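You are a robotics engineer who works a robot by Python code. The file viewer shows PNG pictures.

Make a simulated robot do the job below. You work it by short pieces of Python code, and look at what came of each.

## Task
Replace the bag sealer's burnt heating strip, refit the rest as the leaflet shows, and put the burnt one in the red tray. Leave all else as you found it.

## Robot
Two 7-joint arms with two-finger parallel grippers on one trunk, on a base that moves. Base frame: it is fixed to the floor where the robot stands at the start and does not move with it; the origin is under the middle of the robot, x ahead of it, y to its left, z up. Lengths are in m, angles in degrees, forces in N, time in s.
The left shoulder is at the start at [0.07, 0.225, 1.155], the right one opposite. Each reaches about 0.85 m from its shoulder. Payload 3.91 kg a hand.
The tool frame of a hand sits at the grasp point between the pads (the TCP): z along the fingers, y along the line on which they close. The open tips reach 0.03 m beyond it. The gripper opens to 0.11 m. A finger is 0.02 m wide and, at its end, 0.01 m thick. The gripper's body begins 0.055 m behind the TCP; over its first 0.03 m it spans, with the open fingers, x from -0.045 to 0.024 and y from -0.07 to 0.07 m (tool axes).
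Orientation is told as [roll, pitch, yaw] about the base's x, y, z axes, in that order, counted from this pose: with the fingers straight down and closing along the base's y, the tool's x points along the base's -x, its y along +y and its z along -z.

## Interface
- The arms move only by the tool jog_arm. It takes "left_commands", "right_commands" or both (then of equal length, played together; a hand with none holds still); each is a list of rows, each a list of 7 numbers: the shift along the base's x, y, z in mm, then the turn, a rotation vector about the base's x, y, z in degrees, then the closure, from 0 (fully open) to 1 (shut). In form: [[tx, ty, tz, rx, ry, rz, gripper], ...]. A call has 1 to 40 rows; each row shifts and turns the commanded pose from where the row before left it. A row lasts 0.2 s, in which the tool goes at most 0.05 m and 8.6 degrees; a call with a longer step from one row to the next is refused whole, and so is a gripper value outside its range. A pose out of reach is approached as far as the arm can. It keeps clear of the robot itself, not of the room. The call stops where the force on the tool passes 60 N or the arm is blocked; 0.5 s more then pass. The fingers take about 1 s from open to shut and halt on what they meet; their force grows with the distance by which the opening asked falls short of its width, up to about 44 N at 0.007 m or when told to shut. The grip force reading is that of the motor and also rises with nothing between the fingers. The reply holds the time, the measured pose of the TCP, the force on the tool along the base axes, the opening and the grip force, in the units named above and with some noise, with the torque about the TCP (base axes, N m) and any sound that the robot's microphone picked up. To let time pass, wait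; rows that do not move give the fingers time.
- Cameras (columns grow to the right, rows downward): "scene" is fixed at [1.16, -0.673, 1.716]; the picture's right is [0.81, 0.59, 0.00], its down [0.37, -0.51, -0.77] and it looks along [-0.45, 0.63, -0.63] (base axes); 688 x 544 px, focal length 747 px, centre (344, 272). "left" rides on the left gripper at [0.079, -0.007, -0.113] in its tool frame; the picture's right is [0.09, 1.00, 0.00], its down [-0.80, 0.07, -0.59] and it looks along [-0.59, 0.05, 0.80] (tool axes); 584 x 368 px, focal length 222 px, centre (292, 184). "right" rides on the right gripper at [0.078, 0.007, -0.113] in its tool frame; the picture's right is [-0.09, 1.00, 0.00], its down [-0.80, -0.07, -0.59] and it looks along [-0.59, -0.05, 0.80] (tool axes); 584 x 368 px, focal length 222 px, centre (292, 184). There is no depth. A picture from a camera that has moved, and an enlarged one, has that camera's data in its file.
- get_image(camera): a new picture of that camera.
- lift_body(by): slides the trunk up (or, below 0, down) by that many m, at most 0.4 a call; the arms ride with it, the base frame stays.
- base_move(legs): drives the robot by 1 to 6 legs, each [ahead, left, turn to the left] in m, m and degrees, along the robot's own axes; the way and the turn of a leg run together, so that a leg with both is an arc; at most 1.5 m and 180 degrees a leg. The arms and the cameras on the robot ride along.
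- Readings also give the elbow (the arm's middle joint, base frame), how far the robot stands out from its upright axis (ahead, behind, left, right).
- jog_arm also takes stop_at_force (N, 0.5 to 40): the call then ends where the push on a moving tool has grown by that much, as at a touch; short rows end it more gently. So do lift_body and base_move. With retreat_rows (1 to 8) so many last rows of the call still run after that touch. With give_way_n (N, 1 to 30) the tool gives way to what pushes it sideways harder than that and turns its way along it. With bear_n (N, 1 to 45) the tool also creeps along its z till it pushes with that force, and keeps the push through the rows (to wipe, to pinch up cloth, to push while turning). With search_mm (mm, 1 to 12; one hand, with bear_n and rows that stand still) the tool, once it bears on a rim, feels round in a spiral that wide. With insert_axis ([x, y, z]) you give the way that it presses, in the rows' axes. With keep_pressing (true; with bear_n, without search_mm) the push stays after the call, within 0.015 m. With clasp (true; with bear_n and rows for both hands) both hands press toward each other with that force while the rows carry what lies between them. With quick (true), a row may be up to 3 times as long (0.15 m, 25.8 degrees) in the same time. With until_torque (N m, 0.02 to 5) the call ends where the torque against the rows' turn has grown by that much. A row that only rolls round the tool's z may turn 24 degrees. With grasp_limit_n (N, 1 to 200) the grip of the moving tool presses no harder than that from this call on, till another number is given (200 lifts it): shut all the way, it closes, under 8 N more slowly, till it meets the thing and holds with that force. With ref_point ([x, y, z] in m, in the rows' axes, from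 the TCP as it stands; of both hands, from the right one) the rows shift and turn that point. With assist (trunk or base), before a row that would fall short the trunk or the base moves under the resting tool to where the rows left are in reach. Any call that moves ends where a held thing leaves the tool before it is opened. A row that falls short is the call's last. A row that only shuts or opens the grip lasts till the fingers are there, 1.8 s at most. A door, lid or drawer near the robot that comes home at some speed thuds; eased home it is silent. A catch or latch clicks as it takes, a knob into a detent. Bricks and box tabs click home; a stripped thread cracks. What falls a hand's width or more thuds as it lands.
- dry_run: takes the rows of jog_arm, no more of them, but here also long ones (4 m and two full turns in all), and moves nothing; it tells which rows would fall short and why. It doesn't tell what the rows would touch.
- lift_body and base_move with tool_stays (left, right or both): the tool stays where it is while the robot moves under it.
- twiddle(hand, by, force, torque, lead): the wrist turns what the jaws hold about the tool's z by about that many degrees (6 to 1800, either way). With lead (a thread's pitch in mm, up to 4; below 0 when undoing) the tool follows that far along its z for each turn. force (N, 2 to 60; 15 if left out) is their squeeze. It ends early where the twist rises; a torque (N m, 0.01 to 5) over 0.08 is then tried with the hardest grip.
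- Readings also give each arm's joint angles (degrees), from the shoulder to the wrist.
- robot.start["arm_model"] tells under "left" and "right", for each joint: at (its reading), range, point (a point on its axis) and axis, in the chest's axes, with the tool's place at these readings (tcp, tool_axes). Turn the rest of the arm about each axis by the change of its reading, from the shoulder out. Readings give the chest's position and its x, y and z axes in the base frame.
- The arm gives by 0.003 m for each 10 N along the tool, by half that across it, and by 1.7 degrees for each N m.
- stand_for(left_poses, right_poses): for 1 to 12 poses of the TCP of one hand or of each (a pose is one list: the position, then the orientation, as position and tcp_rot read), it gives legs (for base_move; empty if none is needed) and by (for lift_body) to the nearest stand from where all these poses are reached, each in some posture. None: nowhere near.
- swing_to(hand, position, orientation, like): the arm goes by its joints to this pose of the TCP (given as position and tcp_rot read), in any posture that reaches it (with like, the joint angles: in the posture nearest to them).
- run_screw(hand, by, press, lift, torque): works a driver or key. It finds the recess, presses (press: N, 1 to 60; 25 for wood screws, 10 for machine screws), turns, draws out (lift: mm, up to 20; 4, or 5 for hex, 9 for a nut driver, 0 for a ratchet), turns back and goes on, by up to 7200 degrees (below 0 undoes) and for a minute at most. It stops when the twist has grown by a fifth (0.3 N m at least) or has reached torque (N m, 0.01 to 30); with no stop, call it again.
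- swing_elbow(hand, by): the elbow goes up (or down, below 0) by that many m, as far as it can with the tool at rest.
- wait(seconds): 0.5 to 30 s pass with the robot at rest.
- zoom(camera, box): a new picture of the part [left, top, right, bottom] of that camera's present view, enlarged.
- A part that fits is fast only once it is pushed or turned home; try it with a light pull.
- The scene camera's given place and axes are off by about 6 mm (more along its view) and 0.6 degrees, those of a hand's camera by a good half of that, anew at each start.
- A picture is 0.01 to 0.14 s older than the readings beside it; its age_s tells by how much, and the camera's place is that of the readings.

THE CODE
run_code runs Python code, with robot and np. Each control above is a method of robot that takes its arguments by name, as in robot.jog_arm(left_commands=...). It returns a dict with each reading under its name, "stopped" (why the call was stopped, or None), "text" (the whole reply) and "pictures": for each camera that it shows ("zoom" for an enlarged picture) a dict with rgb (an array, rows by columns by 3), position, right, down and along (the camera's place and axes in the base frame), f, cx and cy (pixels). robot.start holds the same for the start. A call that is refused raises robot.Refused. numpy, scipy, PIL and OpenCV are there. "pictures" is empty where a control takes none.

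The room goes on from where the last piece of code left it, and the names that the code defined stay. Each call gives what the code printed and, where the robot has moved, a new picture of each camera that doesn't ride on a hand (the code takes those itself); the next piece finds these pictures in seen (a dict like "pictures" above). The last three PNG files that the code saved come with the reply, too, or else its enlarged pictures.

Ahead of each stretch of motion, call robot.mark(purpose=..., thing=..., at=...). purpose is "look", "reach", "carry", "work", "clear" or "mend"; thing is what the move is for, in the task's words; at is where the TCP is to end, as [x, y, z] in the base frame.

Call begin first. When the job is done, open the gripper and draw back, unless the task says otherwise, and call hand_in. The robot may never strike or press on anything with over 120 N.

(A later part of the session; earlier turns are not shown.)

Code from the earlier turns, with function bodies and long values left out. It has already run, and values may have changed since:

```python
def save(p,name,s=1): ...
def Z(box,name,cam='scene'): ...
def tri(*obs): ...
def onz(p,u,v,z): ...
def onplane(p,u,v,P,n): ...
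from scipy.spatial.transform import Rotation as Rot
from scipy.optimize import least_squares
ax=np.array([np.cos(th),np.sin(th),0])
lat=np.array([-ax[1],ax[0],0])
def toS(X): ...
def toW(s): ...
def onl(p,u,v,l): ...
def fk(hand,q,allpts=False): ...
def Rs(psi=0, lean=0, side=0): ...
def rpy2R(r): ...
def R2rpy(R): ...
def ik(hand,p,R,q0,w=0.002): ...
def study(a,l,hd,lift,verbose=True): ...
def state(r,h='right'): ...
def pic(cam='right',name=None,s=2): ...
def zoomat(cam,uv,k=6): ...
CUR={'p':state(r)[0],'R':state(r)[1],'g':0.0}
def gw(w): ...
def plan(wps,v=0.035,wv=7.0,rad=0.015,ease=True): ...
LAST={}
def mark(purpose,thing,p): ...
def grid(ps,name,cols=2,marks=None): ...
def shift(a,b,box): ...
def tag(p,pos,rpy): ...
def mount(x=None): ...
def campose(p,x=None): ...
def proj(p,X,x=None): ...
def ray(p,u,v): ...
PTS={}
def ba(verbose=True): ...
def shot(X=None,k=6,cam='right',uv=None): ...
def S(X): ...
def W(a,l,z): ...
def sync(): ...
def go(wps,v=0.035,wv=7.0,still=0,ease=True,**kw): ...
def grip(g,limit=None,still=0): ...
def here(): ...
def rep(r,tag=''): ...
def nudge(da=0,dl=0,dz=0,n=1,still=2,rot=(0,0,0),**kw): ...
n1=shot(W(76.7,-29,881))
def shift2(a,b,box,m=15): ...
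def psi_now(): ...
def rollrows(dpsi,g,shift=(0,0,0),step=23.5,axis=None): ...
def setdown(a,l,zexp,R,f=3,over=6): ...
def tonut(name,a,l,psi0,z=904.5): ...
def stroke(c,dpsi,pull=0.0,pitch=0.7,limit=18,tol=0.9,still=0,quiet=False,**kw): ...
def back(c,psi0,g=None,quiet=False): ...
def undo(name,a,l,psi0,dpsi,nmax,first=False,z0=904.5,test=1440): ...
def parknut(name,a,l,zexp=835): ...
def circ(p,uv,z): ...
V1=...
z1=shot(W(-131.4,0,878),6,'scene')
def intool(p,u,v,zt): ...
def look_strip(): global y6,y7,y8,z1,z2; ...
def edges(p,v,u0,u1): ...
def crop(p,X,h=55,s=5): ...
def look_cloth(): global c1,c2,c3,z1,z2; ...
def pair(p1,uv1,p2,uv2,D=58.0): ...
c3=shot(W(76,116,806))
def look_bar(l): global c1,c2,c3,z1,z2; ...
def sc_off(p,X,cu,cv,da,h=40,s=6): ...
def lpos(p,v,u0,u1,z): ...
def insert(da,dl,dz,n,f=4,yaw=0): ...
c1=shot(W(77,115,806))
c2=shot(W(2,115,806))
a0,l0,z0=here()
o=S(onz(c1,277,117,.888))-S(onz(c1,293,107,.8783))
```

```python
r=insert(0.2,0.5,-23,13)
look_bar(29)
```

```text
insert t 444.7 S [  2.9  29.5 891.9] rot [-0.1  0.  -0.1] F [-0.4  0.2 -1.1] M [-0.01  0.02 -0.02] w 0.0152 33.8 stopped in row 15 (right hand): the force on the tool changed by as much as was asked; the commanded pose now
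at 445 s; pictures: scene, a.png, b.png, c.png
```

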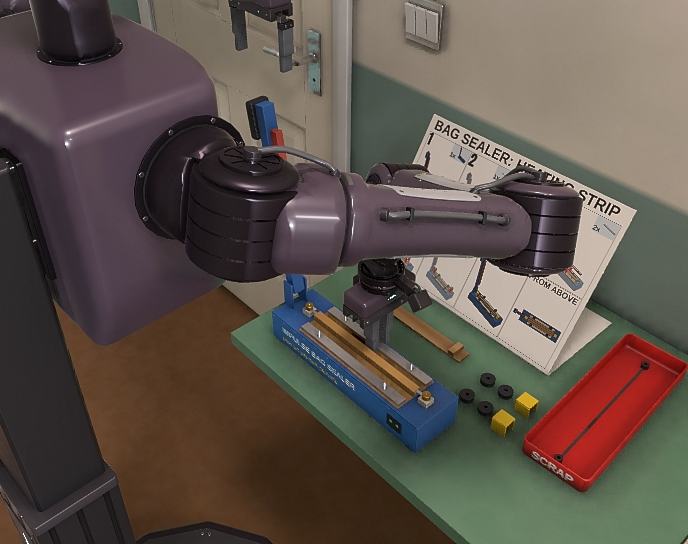

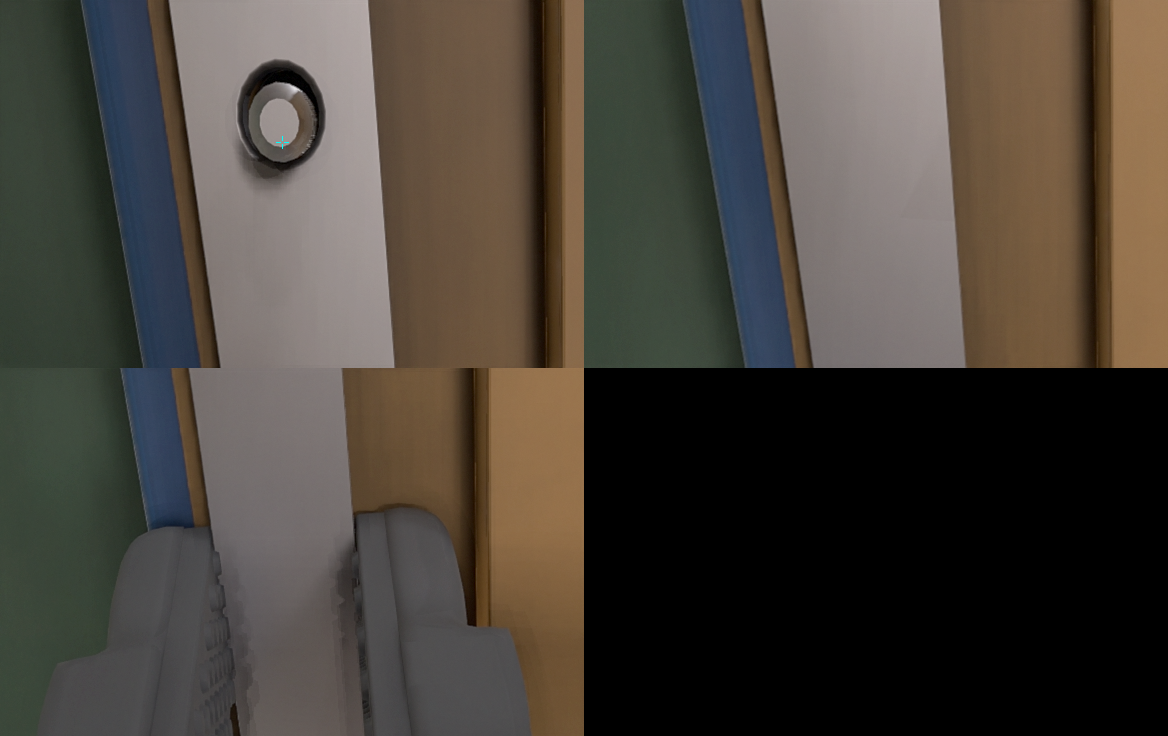

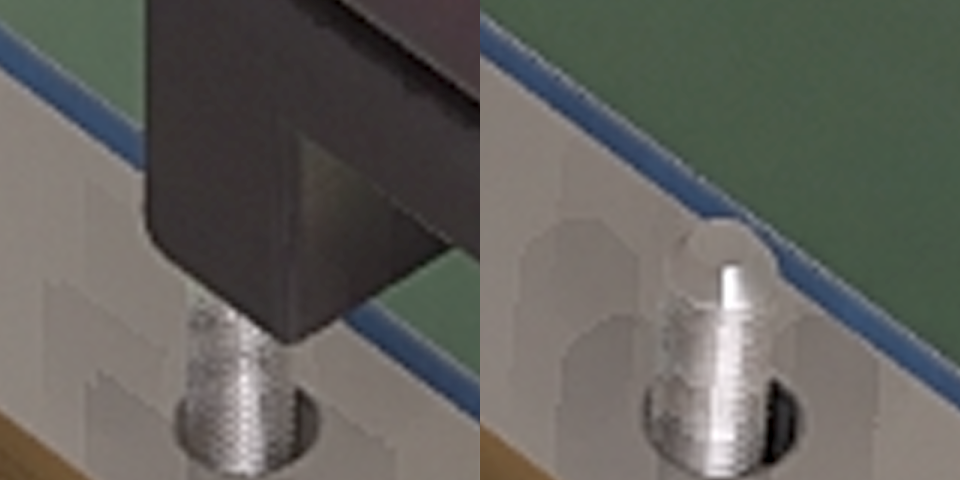

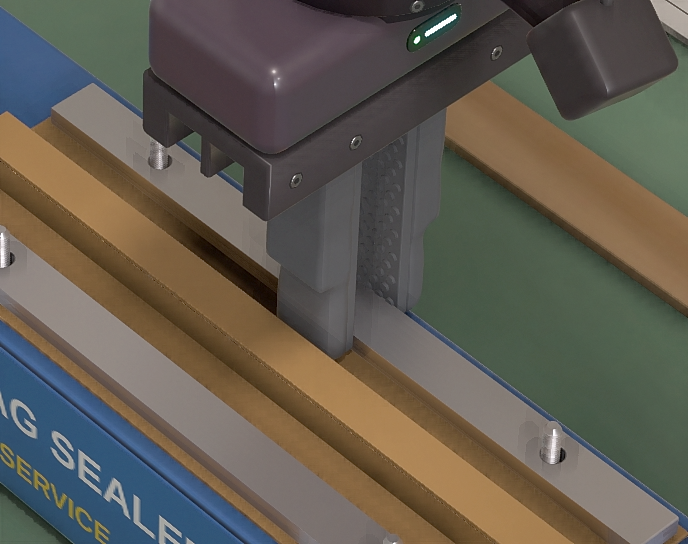

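```python
mark('clear','rear clamp bar',W(2.5,29.5,920))
r=grip(gw(.0195))
mark('reach','front hinge-side nut',W(141,94.5,837))
r=go([(W(2.5,29.3,912),Rs(),None),(W(15,42,926),None,None),(W(110,88,920),None,gw(.033)),(W(139,94.5,885),None,None),(W(141,94.5,853),None,None)],v=[.008,.025,.04,.035,.016],still=2)
def look_parked(a,l):
    global c1,c2
    c1=shot(W(a,l,814.8));grid([c1],'a.png',1,marks=[W(a,l,814.8)])
look_parked(141,94.5)
pn=[shot(W(a,l,814.8)) for a,l in [(179,95),(142,145),(178.5,145.5)]];grid(pn,'b.png',2,marks=[W(a,l,814.8) for a,l in [(179,95),(142,145),(178.5,145.5)]])
z2=shot(W(1,0,870),4,'scene');grid([z2],'c.png',1)
```

```text
grip t 446.0 S [  2.6  29.  891.4] rot [ 0.   0.  -0.1] F [-1.1  0.4  0.1] M [0.01 0.01 0.  ] w 0.0216 0.1  
 t 448.8 S [140.7  93.2 854. ] rot [ 0.1  0.3 -0.1] F [-0.3 -0.2 -0.7] M [-0.02 -0.   -0.04] w 0.0335 0.2
at 449 s; pictures: scene, a.png, b.png, c.png
```

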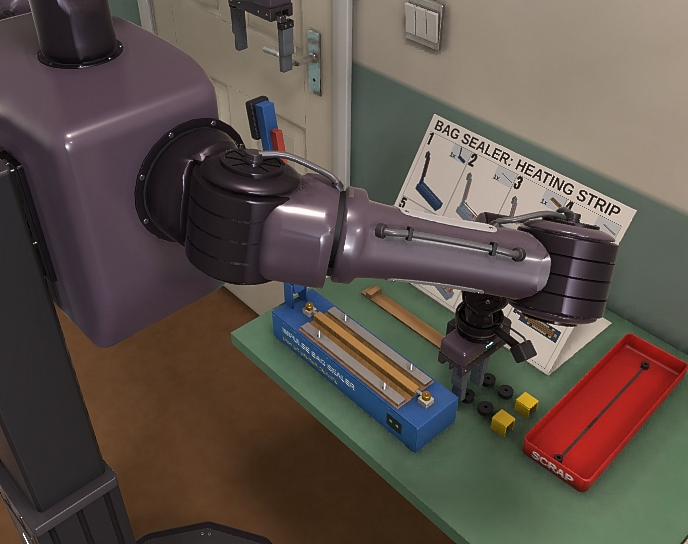

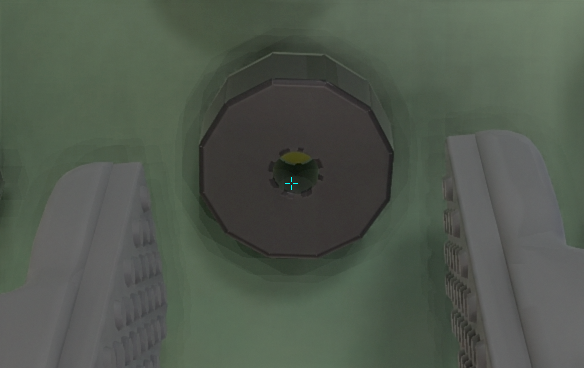

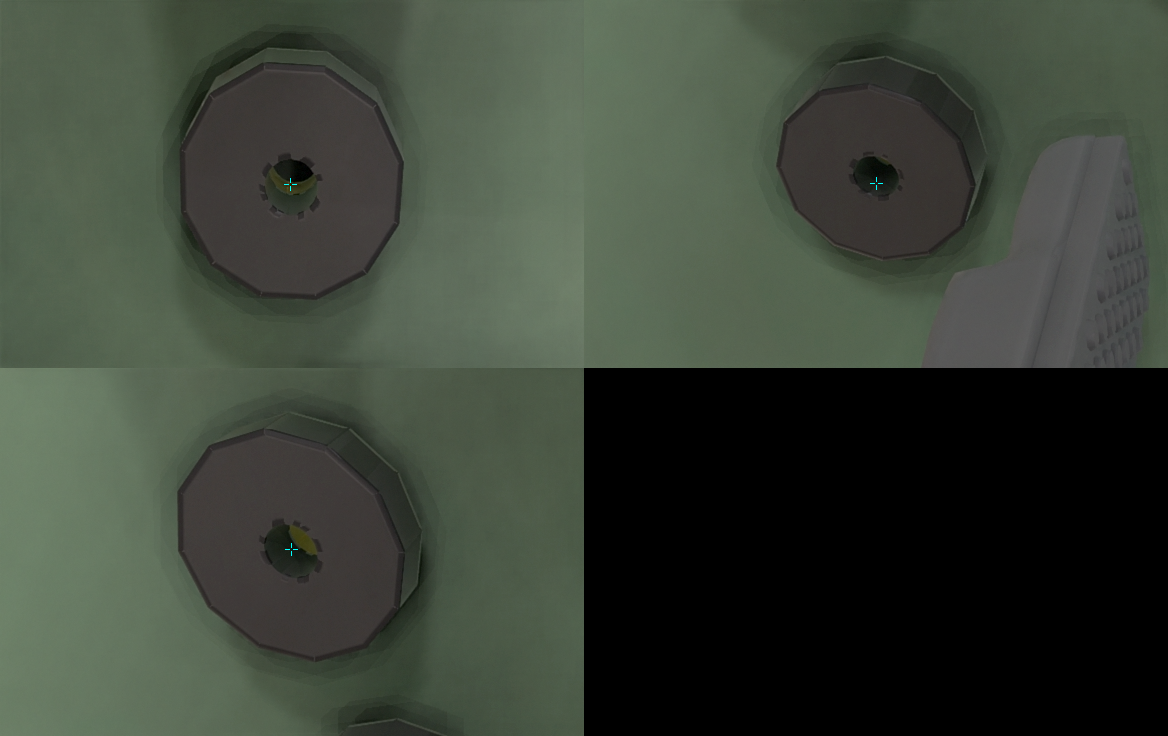

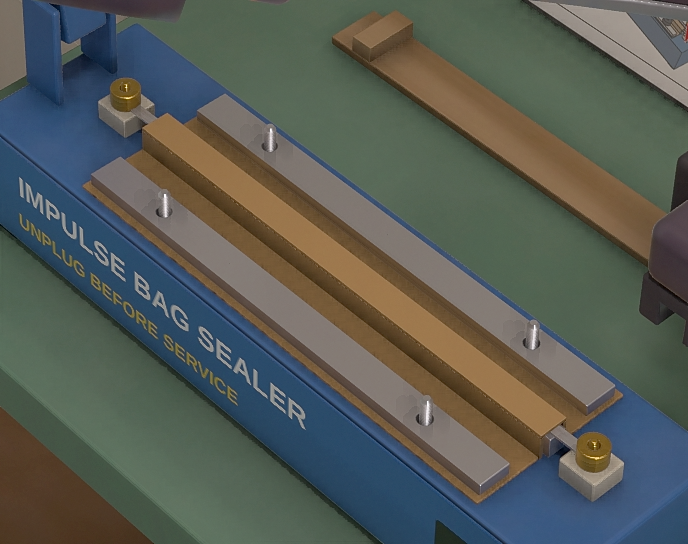

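```python
V=[(199,146),(225,102),(272,79),(325,81),(369,109),(393,153),(391,200),(363,239),(319,258),(270,255),(227,232),(202,193)]
print(circ(n1,V1,881.6),[circ(c1,V,z) for z in (813,815,817)],S(onz(c1,295,172,.815)))
def picknut(a,l,z=837.0):
    r=go([(W(a,l,z),Rs(),None)],v=.005,stop_at_force=4,still=1)
    return r
r=picknut(142.5,93.8)
c2=shot(W(142.5,93.8,815));grid([c2],'a.png',1,marks=[state(r)[0]+state(r)[1][:,2]*(here()[2]-815)/1000])
```

```text
(array([ 76.7 , -29.31]), np.float64(24.77)) [(array([141.65,  93.78]), np.float64(25.04)), (array([142.61,  93.68]), np.float64(24.71)), (array([143.57,  93.58]), np.float64(24.38))] [142.68  93.86 815.  ]
 t 450.3 S [143.3  94.9 836.5] rot [-0.4 -0.1  0. ] F [ 0.1 -0.9  0. ] M [0.01 0.   0.  ] w 0.0335 0.1
at 450 s; pictures: scene, a.png
```

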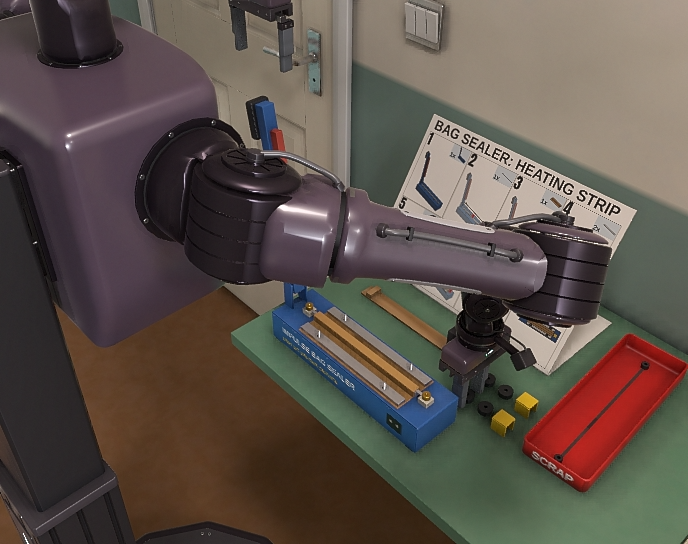

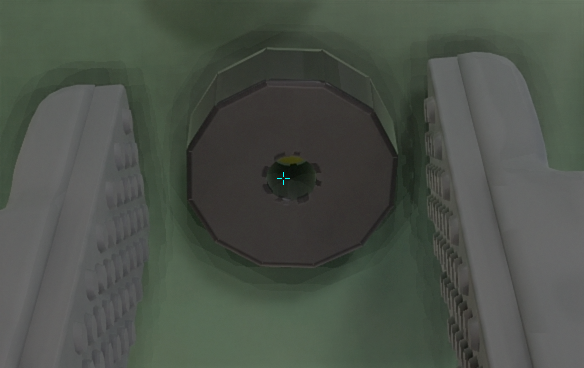

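```python
def carrynut(name,key,psi):
    global c1,c2,c3,z1
    a0,l0,z0=here();a,l,zt=S(PTS[key]);ps=psi_now()
    mark('carry',name+' nut',W(a,l,905))
    f=lambda t:(a0+(a-a0)*t,l0+(l-l0)*t);g=lambda t:Rs(ps+(psi-ps)*t)
    r=go([(W(a0,l0,862),g(0),None),(W(*f(.08),918),g(.2),None),(W(*f(.45),938),g(.58),None),(W(*f(.97),934),g(1),None),(W(a,l,927),None,None),(W(a,l,918.5),None,None)],v=[.02,.03,.035,.035,.012,.006],wv=8.2,still=3)
    looknut(key)
    return r
def looknut(key):
    global c1,c2,c3,z1
    a,l,zt=S(PTS[key]);p,R=state(LAST['r'])
    c1=shot(W(a,l,885));z1=shot(W(a,l,885),6,'scene')
    others=[k for k in ('sL1','sL2','sR1','sR2','post1','post2') if k!=key]
    base=tag(dict(f=221.5,cx=292.,cy=184.),LAST['r']['right_position'],LAST['r']['right_tcp_rot'])
    vis=[k for k in others if 15<proj(base,PTS[k])[0]<570 and 8<proj(base,PTS[k])[1]<195]
    vis.sort(key=lambda k:np.linalg.norm(PTS[k]-PTS[key]));c2=[shot(PTS[k]) for k in vis[:3]];print(vis[:3])
    grid([c1]+c2,'a.png',2,marks=[PTS[k] for k in others+[key]]+[W(a,l,867.2),p+R[:,2]*.0218]);grid([crop(z1,W(a,l,885),80,4)],'b.png',1)
r=grip(1,20)
c3=shot(W(142.5,93.8,815));grid([c3],'c.png',1)
r=carrynut('front hinge-side','sR1',123)
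```

```text
grip t 451.6 S [143.2  95.3 836.5] rot [ 0.  -0.1  0. ] F [-0.4 -0.3  2.2] M [-0.02  0.05  0.02] w 0.0223 16.5  
 t 456.5 S [-75.9 -29.1 919.9] rot [ -0.   -0.3 122.6] F [-0.1  1.   0.5] M [ 0.01  0.02 -0.01] w 0.0223 16.5  
['sL1', 'post1', 'sL2']
at 457 s; pictures: scene, c.png, a.png, b.png
```

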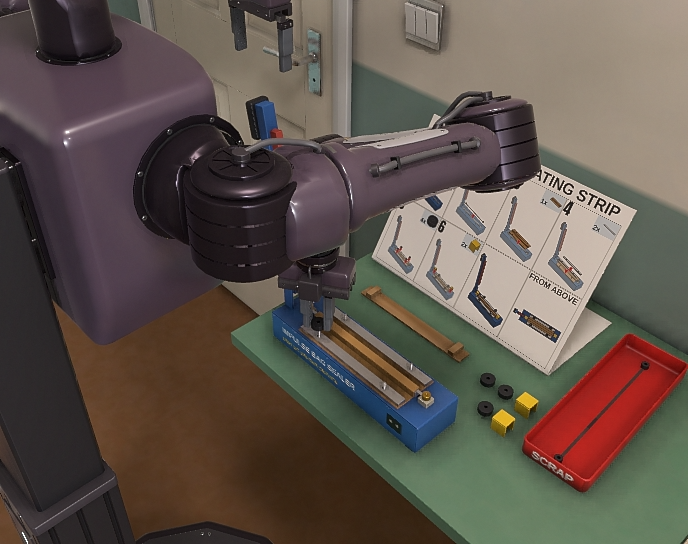

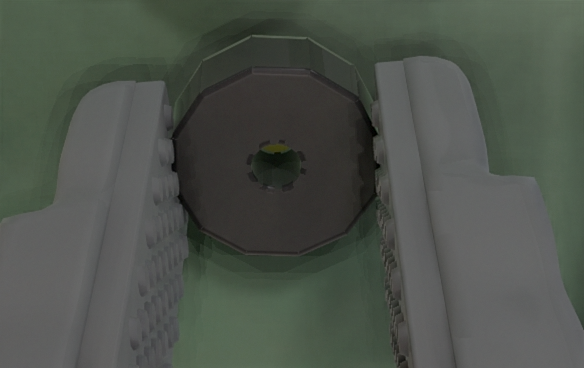

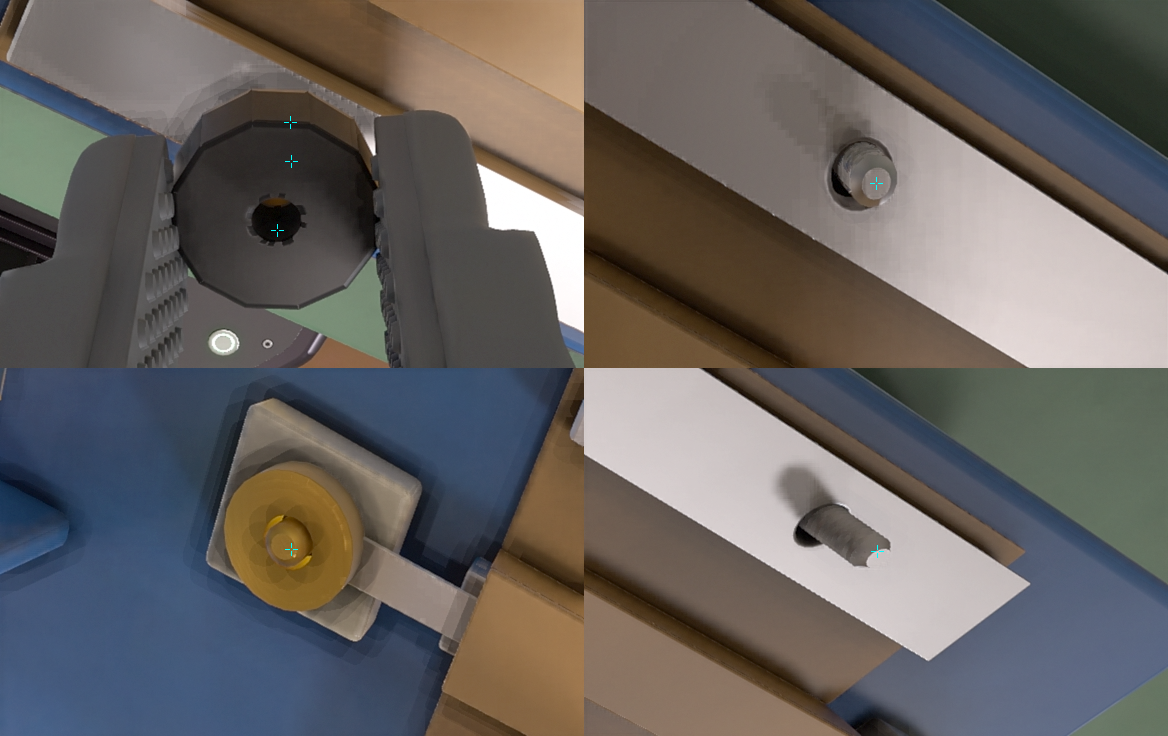

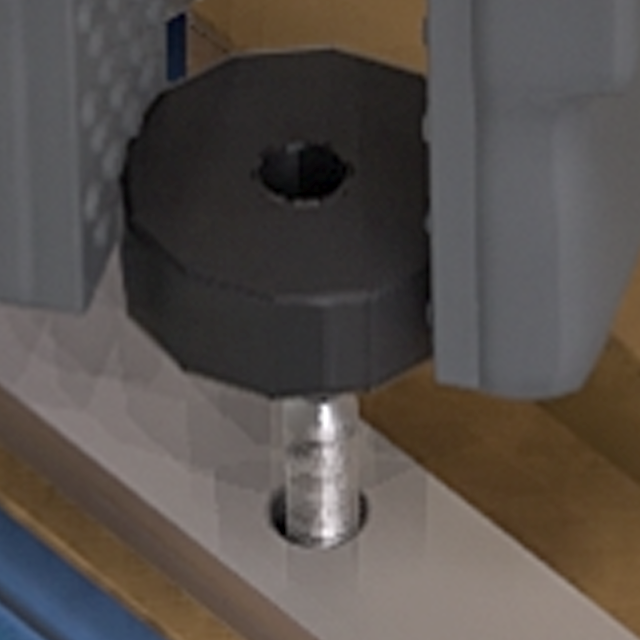

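```python
def cropuv(p,X,cu,cv,h=80,s=4):
    u,v=proj(p,X);return u+(cu-h*s)/s,v+(cv-h*s)/s
def nutoff(key,uv,cuv=None,zt=21.8):
    a,l,_=S(PTS[key]);z=here()[2]-zt
    o=S(onz(c1,*uv,z/1000))-S(PTS[key]);print('hand',o,'in tool',intool(c1,*uv,zt))
    if cuv:
        suv=cropuv(z1,W(a,l,885),*cuv);print('scene',S(onz(z1,*suv,z/1000))-S(PTS[key]),'both',S(tri((c1,*uv),(z1,*suv))[0])-S(PTS[key]))
    return o
o=nutoff('sR1',(276,220),(303,172))
```

```text
hand [-2.68  0.96 19.28] in tool [ 1.3673 -0.0681 21.8   ]
scene [-0.94 -0.32 19.28] both [-2.2   0.47 17.94]
at 457 s; pictures: none, as the robot has not moved
```

```python
r=nudge(da=2.2,dl=-0.6,dz=-1.5,n=1,still=3,stop_at_force=3)
looknut('sR1')
```

```text
nudge t 457.5 S [-73.6 -28.6 917.8] rot [ -0.   -0.3 122.6] F [-0.5 -0.7 -0.5] M [-0.01 -0.    0.01] w 0.0223 16.5  
['sL1', 'post1', 'sL2']
at 458 s; pictures: scene, a.png, b.png
```

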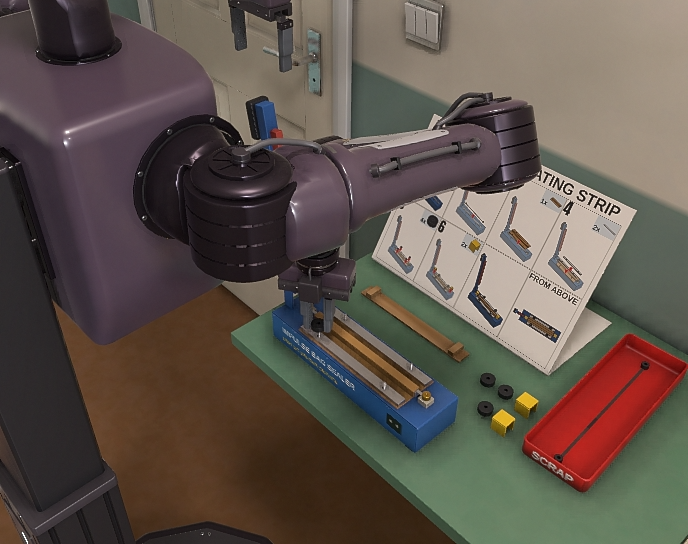

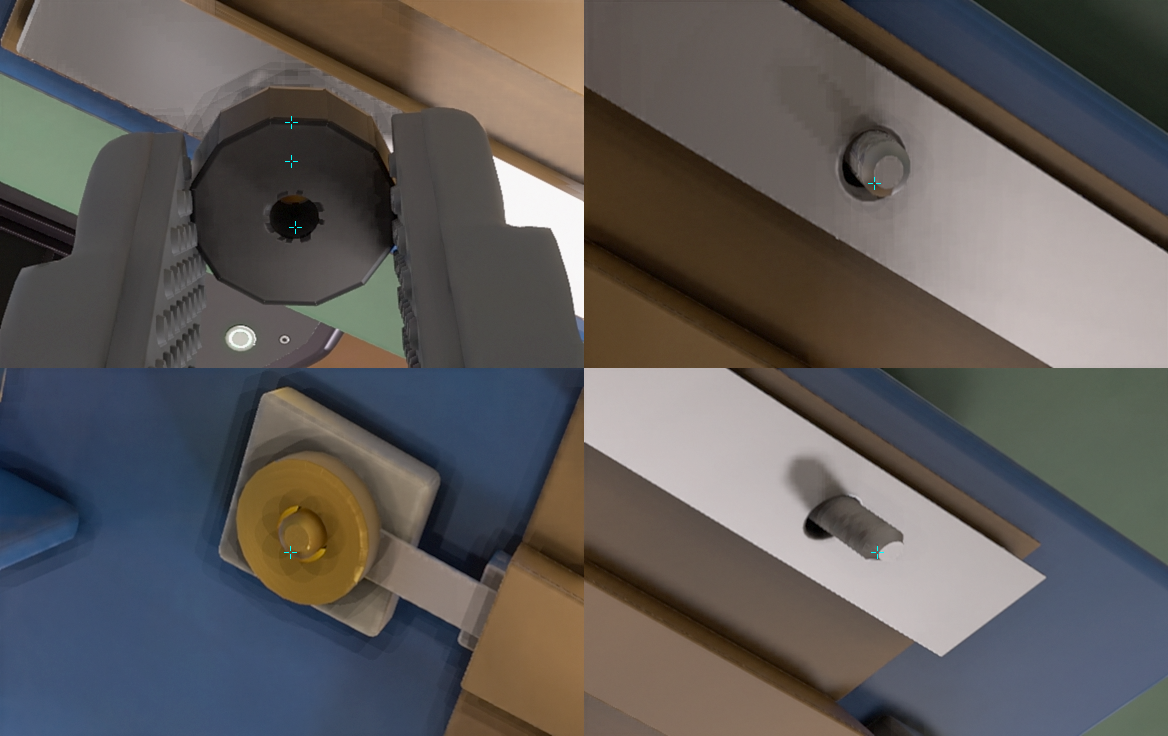

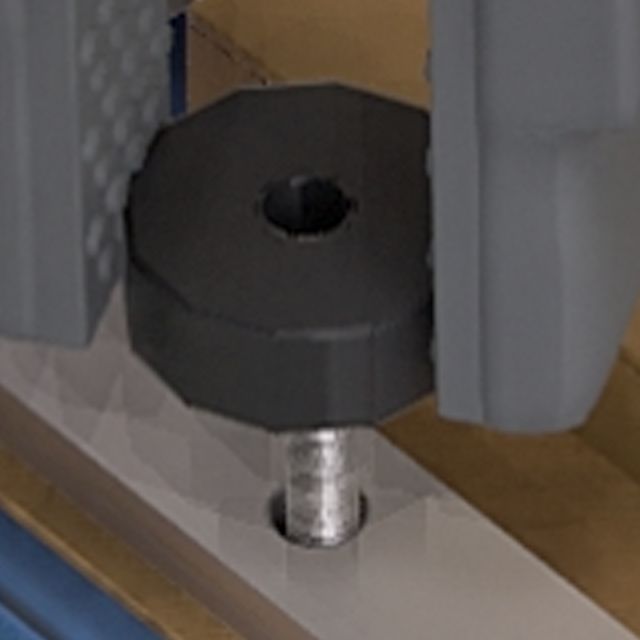

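```python
def fitnut(key,uv,marks,cuv=None,zt=21.8):
    """marks: (picture,key,u,v). Returns the nut's offset from its stud (mm, sealer axes)."""
    p0,R0_=c1['tp'],c1['tR'];a,l,_=S(PTS[key])
    suv=cropuv(z1,W(a,l,885),*cuv) if cuv else None
    def f(x):
        tp=p0+x[:3];tR=Rot.from_rotvec(x[3:6]).as_matrix()@R0_;res=[]
        mk=lambda p:dict(p,tp=tp,tR=tR)
        for p,k,u,v in marks: res+=list((proj(mk(p),PTS[k] if isinstance(k,str) else k)-[u,v])/2.5)
        Xn=tp+tR@x[6:9];res+=list((proj(mk(c1),Xn)-uv)/1.5)
        if suv is not None: res+=list((proj(z1,Xn)-suv)/1.0)
        return np.r_[res,x[:3]/.0012,x[3:6]/.004,(x[8]-zt/1000)/.0007]
    s=least_squares(f,np.r_[np.zeros(8),zt/1000],x_scale=.001);x=s.x
    Xn=p0+x[:3]+Rot.from_rotvec(x[3:6]).as_matrix()@R0_@x[6:9];o=S(Xn)-S(PTS[key])
    print('offset',o,'pose err',(np.array([x[:3]@ax,x[:3]@lat,x[2]])*1000).round(1),np.degrees(x[3:6]).round(2),'in tool',(x[6:9]*1000).round(1),'cost',round(s.cost,1));return o
o=fitnut('sR1',(294,217),[(c2[0],'sL1',888-584,169),(c2[1],'post1',297,541-368),(c2[2],'sL2',892-584,551-368)],(306,205))
```

```text
offset [-0.72 -0.19 16.34] pose err [-0.3 -1.5 -0.7] [-0.03  0.01  0.08] in tool [ 1.3 -0.1 22. ] cost 2.3
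at 458 s; pictures: none, as the robot has not moved
```

```python
mark('work','front hinge-side nut',W(-74,-28.9,904))
z0=here()[2]
r=insert(0.6,0.2,-14,9,f=4);print('went',z0-here()[2])
looknut('sR1')
```

```text
insert t 459.9 S [-73.4 -29.2 907.2] rot [ -0.1  -0.4 122.6] F [-0.2 -0.6 -2.1] M [ 0.01  0.   -0.02] w 0.0226 16.8 stopped in row 9 (right hand): the force on the tool changed by as much as was asked; the commanded pose now l 
went 10.599999999999909
['sL1', 'post1', 'sL2']
at 460 s; pictures: scene, a.png, b.png
```

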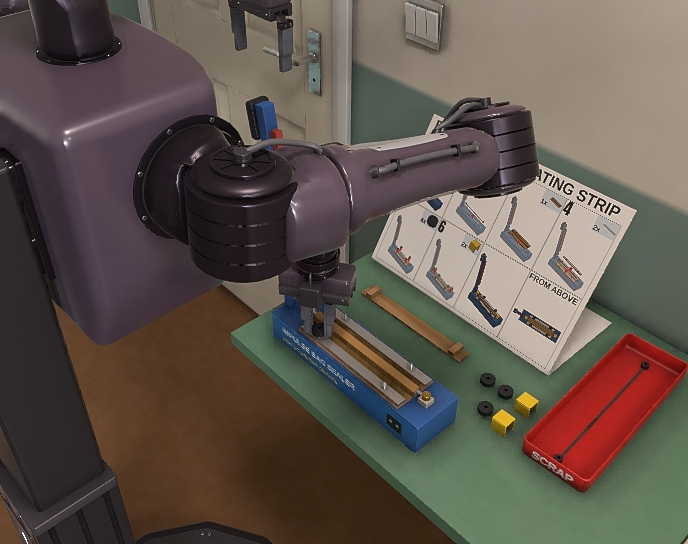

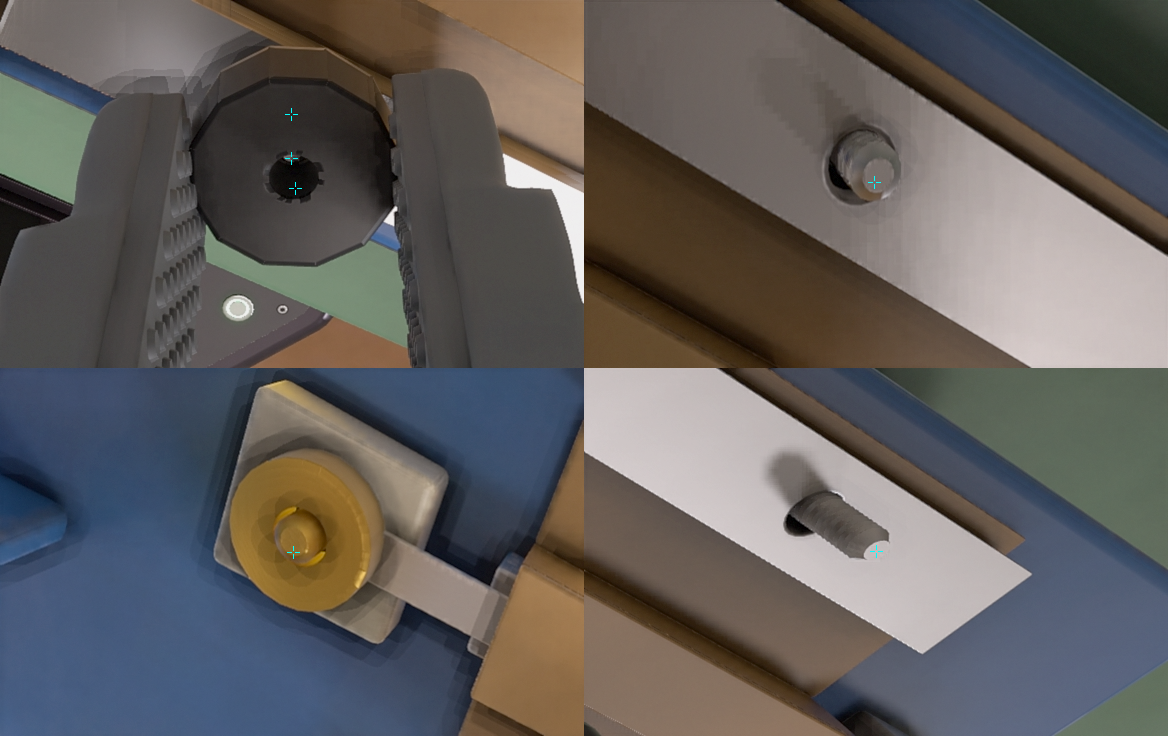

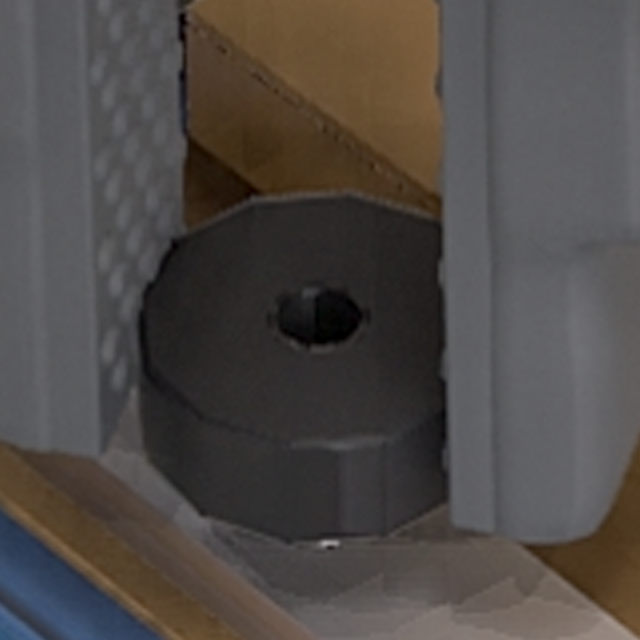

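```python
def turnin(dpsi,ecc=(0,0),press=0.0,step=23.5,tq=0.12,still=0):
    p,R=state(LAST['r']);e=R@np.array([ecc[0],ecc[1],0.]);ps0=psi_now()
    rows=rollrows(-dpsi,1,(0,0,-dpsi/360*.7),step);th_=0
    for i,row in enumerate(rows):
        n_=th_+row[5];d=-(Rot.from_euler('z',n_,degrees=True).apply(e)-Rot.from_euler('z',th_,degrees=True).apply(e));th_=n_
        row[0]+=float(d[0]);row[1]+=float(d[1])
        if i<2: row[2]-=press/2
    rows+=[[0,0,0,0,0,0,1]]*still
    r=robot.jog_arm(right_commands=rows,until_torque=tq);rep(r,'turn');return r,ps0-psi_now()
r,d=turnin(188,(1.3,0),press=1.5,step=16,still=2);IN={'sR1':d};print(d)
zb=here()[2]
r=nudge(dz=3,still=2);print(r['right_mean force'],here()[2]-zb)
```

```text
turn t 462.9 S [-73.7 -27.1 906.7] rot [ -0.   -0.2 -65.2] F [ 0.4 -1.4  2.3] M [0.02 0.   0.01] w 0.0226 16.7  
187.8
nudge t 463.6 S [-73.7 -27.1 906.7] rot [ -0.1  -0.2 -65.2] F [-0.4 -1.3 -4.7] M [ 0.04 -0.02 -0.03] w 0.0226 16.3  
[-0.45, -1.48, -4.27] 0.0
at 464 s; pictures: scene
```

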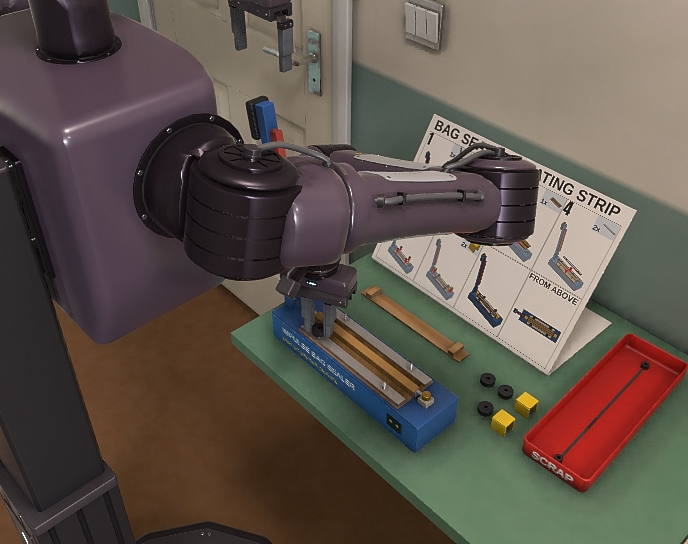

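```python
def shut(c,limit=18,tol=0.9):
    p,R=state(LAST['r']);d=(c-p)*1000;rows=[]
    if np.linalg.norm(d[:2])>tol or abs(d[2])>1.2: rows+=[[*map(float,d),0,0,0,CUR['g']]]
    r=robot.jog_arm(right_commands=rows+[[0,0,0,0,0,0,1]],grasp_limit_n=limit);CUR['g']=1;LAST['r']=r
    if r['stopped']: rep(r,'shut')
    return r
def rundown(key,psi1,dpsi,nmax):
    a,l,_=S(PTS[key])
    for i in range(nmax):
        c=W(a,l,max(905.3,907-IN[key]/360*.7))
        r=back(c,psi1,quiet=True)
        if r['stopped']: return 'stop'
        late=IN[key]+dpsi>1300
        r=shut(c,24 if late else 18)
        if r['stopped']: return 'stop'
        r,d=turnin(dpsi,step=10 if late else 23.5);IN[key]+=d
        if r['stopped']: print(r['stopped']);return 'tight?'
    return 'more'
print(rundown('sR1',123,188,9),IN)
looknut('sR1')
```

```text
turn t 470.8 S [-73.9 -28.4 905.5] rot [ -0.1   0.2 -65.2] F [-1.6  1.   0.3] M [0.11 0.1  0.01] w 0.0227 14.5  
turn t 477.1 S [-73.5 -26.9 907. ] rot [  0.1   0.1 -65.1] F [-4.7  1.9  0.7] M [0.02 0.02 0.03] w 0.0224 17.2  
turn t 484.5 S [-72.9 -30.7 904.6] rot [ -0.3  -0.3 -64.9] F [ 2.  -3.8  1.8] M [-0.07 -0.14  0.03] w 0.0225 16.8  
turn t 491.7 S [-72.1 -29.8 904.8] rot [ -0.2  -0.3 -65.1] F [ 1.1 -2.7  2.3] M [-0.09 -0.1   0.04] w 0.0227 16.2  
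turn t 498.4 S [-73.3 -30.  906.7] rot [ -0.3  -0.4 -64.9] F [ 1.1 -2.8 -0.4] M [-0.01 -0.1   0.03] w 0.0227 14.3  
turn t 506.5 S [-73.6 -29.4 905.1] rot [ -0.1  -0.2 -64.7] F [ 0.1 -1.1 -0.4] M [-0.04 -0.01 -0.02] w 0.0226 19.7  
turn t 515.6 S [-73.4 -28.6 905.2] rot [ -0.5  -0.4 -63.2] F [ 0.7 -1.8  1.7] M [ 0.01 -0.01 -0.12] w 0.0226 20.3 stopped in row 20 (right hand): the torque grew by the amount asked; the commanded pose is now the measured on 
stopped in row 20 (right hand): the torque grew by the amount asked; the commanded pose is now the measured one
tight? {'sR1': np.float64(1503.0)}
['sR2', 'sL2']
at 516 s; pictures: scene, a.png, b.png
```

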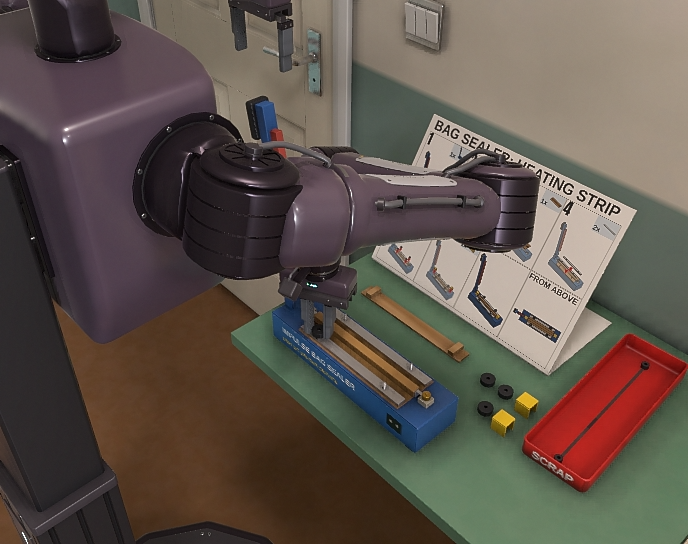

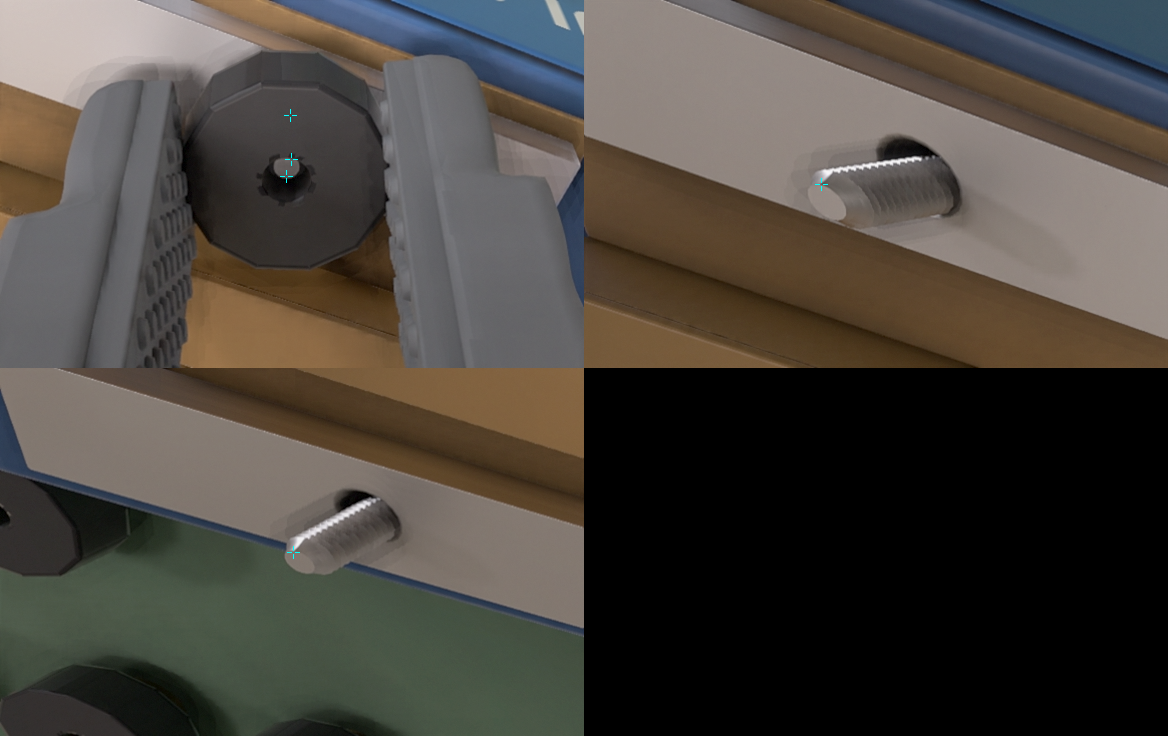

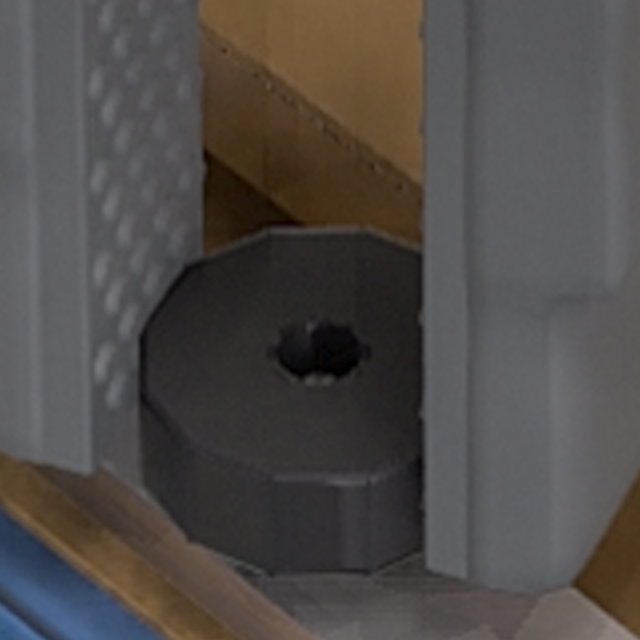

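```python
print(LAST['r']['right_joint angles'])
def snug(maxdeg=8,tq=0.35,step=1.0):
    n=int(np.ceil(maxdeg/step));ps0=psi_now()
    r=robot.jog_arm(right_commands=[[0,0,0,0,0,-step,1]]*n+[[0,0,0,0,0,0,1]]*2,until_torque=tq,grasp_limit_n=32);rep(r,'snug');print('  turned',round(ps0-psi_now(),1));return r
r=snug(8,0.4)
```

```text
[74.4, 18.1, -106.3, 105.3, -73.4, -19.3, 150.6]
snug t 517.7 S [-73.6 -28.6 905.2] rot [ -0.6  -0.6 -71. ] F [ 1.6 -1.8  2.1] M [ 0.04 -0.01  0.09] w 0.0225 25.9  
  turned 7.8
at 518 s; pictures: scene
```

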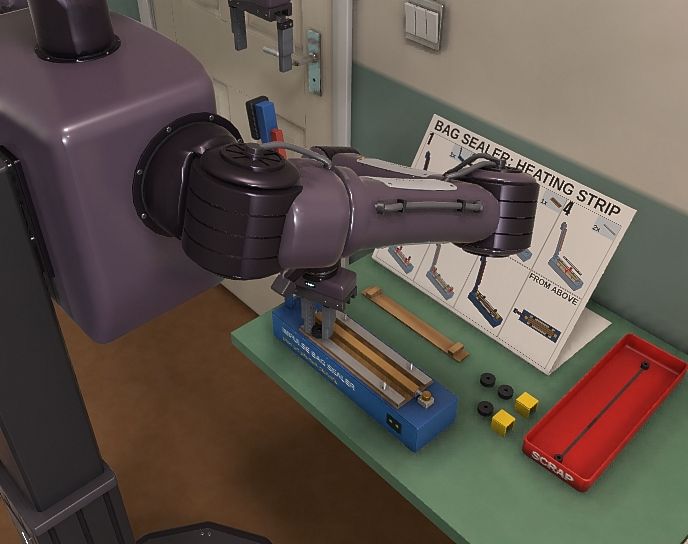

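```python
r=snug(11,0.25);print(r['right_joint angles'],r['text'][-250:])
c1=shot(W(-74,-29,882));grid([c1],'a.png',1)
```

```text
snug t 522.0 S [-73.7 -28.6 905.2] rot [ -0.7  -0.6 -81.7] F [ 0.1 -1.8  1.4] M [-0.1  -0.17  0.14] w 0.0226 26.1  
  turned 10.7
[72.0, 18.9, -103.5, 104.9, -75.5, -20.8, 168.0] ft (down, up): [-0.829, 0.111]
robot x, y, heading: [0.5326, -0.3165, 79.1]
stands out: [0.547, 0.265, 0.504, 0.366]
chest position: [0.5323, -0.3106, 1.3347]
chest axes: [[0.1901, 0.9818, -0.0037], [-0.9818, 0.1901, -0.0009], [-0.0002, 0.0038, 1.0]]
at 522 s; pictures: scene, a.png
```

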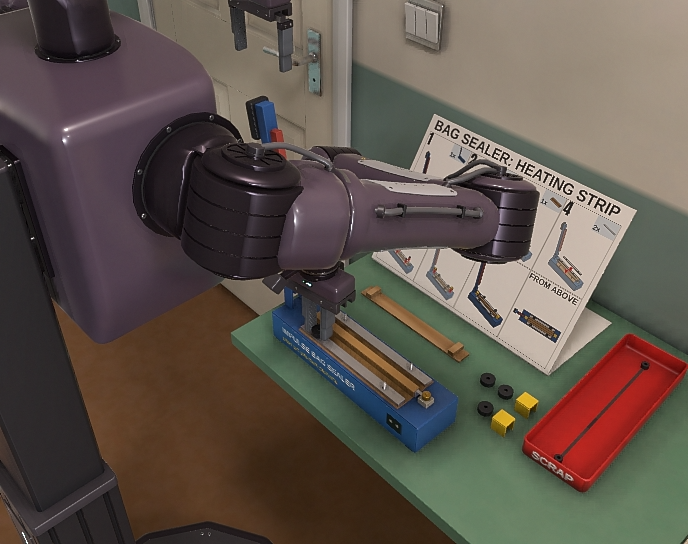

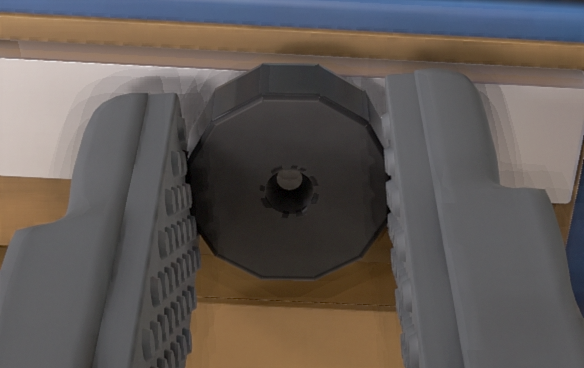

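```python
a,l,_=S(PTS['sR1']);c=W(a,l,905.3)
r=back(c,psi_now()+90);r=shut(c,32);rep(r)
for i in range(5):
    r=robot.jog_arm(right_commands=[[0,0,0,0,0,-3,1]]*5+[[0,0,0,0,0,0,1]]*2,until_torque=0.35);rep(r,'snug')
    if r['stopped'] or r['right_moment'][2]>0.3: break
```

```text
back t 524.1 S [-74.5 -29.9 905.2] rot [ 0.  -0.5  8.3] F [-0.2  0.6 -0.7] M [-0.01  0.04  0.02] w 0.0326 0.1  
 t 525.8 S [-72.9 -29.3 904.9] rot [-0.2 -0.6  8.2] F [ 0.3 -1.   1.2] M [0.05 0.02 0.02] w 0.0221 25.1  
snug t 528.9 S [-73.  -29.4 904.8] rot [-0.4 -0.9 -6.5] F [ 1.3 -1.   0.9] M [-0.14  0.03  0.21] w 0.0226 25.2  
snug t 531.2 S [-72.7 -29.7 904.8] rot [ -0.3  -0.7 -21.4] F [-0.9  0.   1.8] M [ 0.09 -0.05  0.22] w 0.0233 29.5  
snug t 532.7 S [-73.  -29.7 904.7] rot [ -0.6  -0.6 -36.7] F [ 0.5 -1.7 -0.5] M [ 0.06 -0.02  0.07] w 0.0237 27.6  
snug t 534.4 S [-73.2 -29.5 904.9] rot [ -0.6  -0.6 -52.2] F [-1.  -1.7  0.1] M [-0.1   0.07 -0.07] w 0.0224 25.6  
snug t 535.6 S [-73.9 -29.7 906.6] rot [ -0.6  -0.7 -57.7] F [ 0.3 -1.8  0.2] M [-0.07  0.06 -0.01] w 0.0224 25.2 stopped in row 4 (right hand): the torque grew by the amount asked; the commanded pose is now the measured one
at 536 s; pictures: scene
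```

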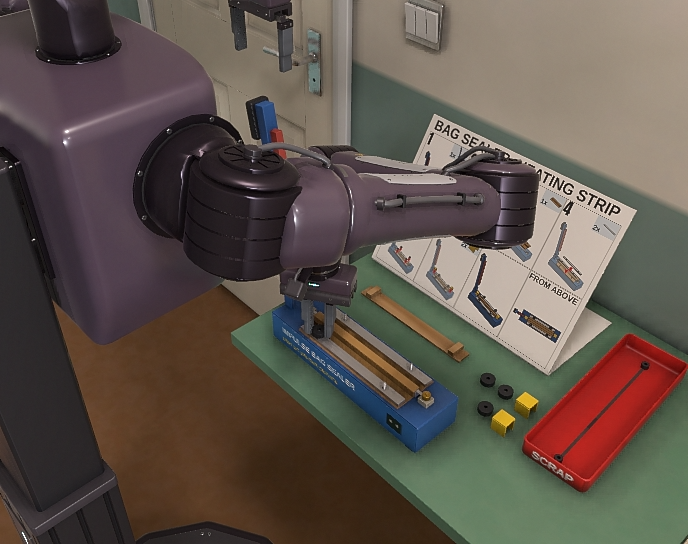

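```python
def leave_and_fetch(old,name,a,l):
    a0,l0,z0=here();ps=psi_now()
    mark('clear',old+' nut',W(a0,l0,925))
    r=grip(gw(.033))
    mark('reach',name+' nut',W(a,l,837))
    f=lambda t:(a0+(a-a0)*t,l0+(l-l0)*t);g=lambda t:Rs(ps*(1-t))
    r=go([(W(a0,l0,922),g(0),None),(W(*f(.12),935),g(.15),None),(W(*f(.6),932),g(.65),None),(W(*f(.93),905),g(1),None),(W(a,l,875),None,None),(W(a,l,853),None,None)],v=[.012,.03,.04,.035,.025,.014],wv=8,still=2)
    look_parked(a,l)
leave_and_fetch('front hinge-side','rear outer',179,95)
n8=shot(W(76,-29,885),6,'scene');print(proj(n8,PTS['sR2']),proj(n8,PTS['post2']));z2=shot(W(-40,0,870),6,'scene');grid([z2],'c.png',1,marks=[PTS['sL1'],PTS['NR1'],PTS['post1']])
```

```text
grip t 536.5 S [-73.5 -29.2 906.4] rot [ -0.6  -0.7 -57.7] F [-0.2 -0.  -0.5] M [ 0.02 -0.03 -0.01] w 0.0337 0.1  
 t 539.8 S [181.4  96.3 852.6] rot [-0.1 -0.   0. ] F [ 0.6 -0.2 -0.1] M [-0.02 -0.    0.03] w 0.0337 0.0  
[344.0724 290.8786] [594.5388 354.81  ]
at 540 s; pictures: scene, a.png, c.png
```

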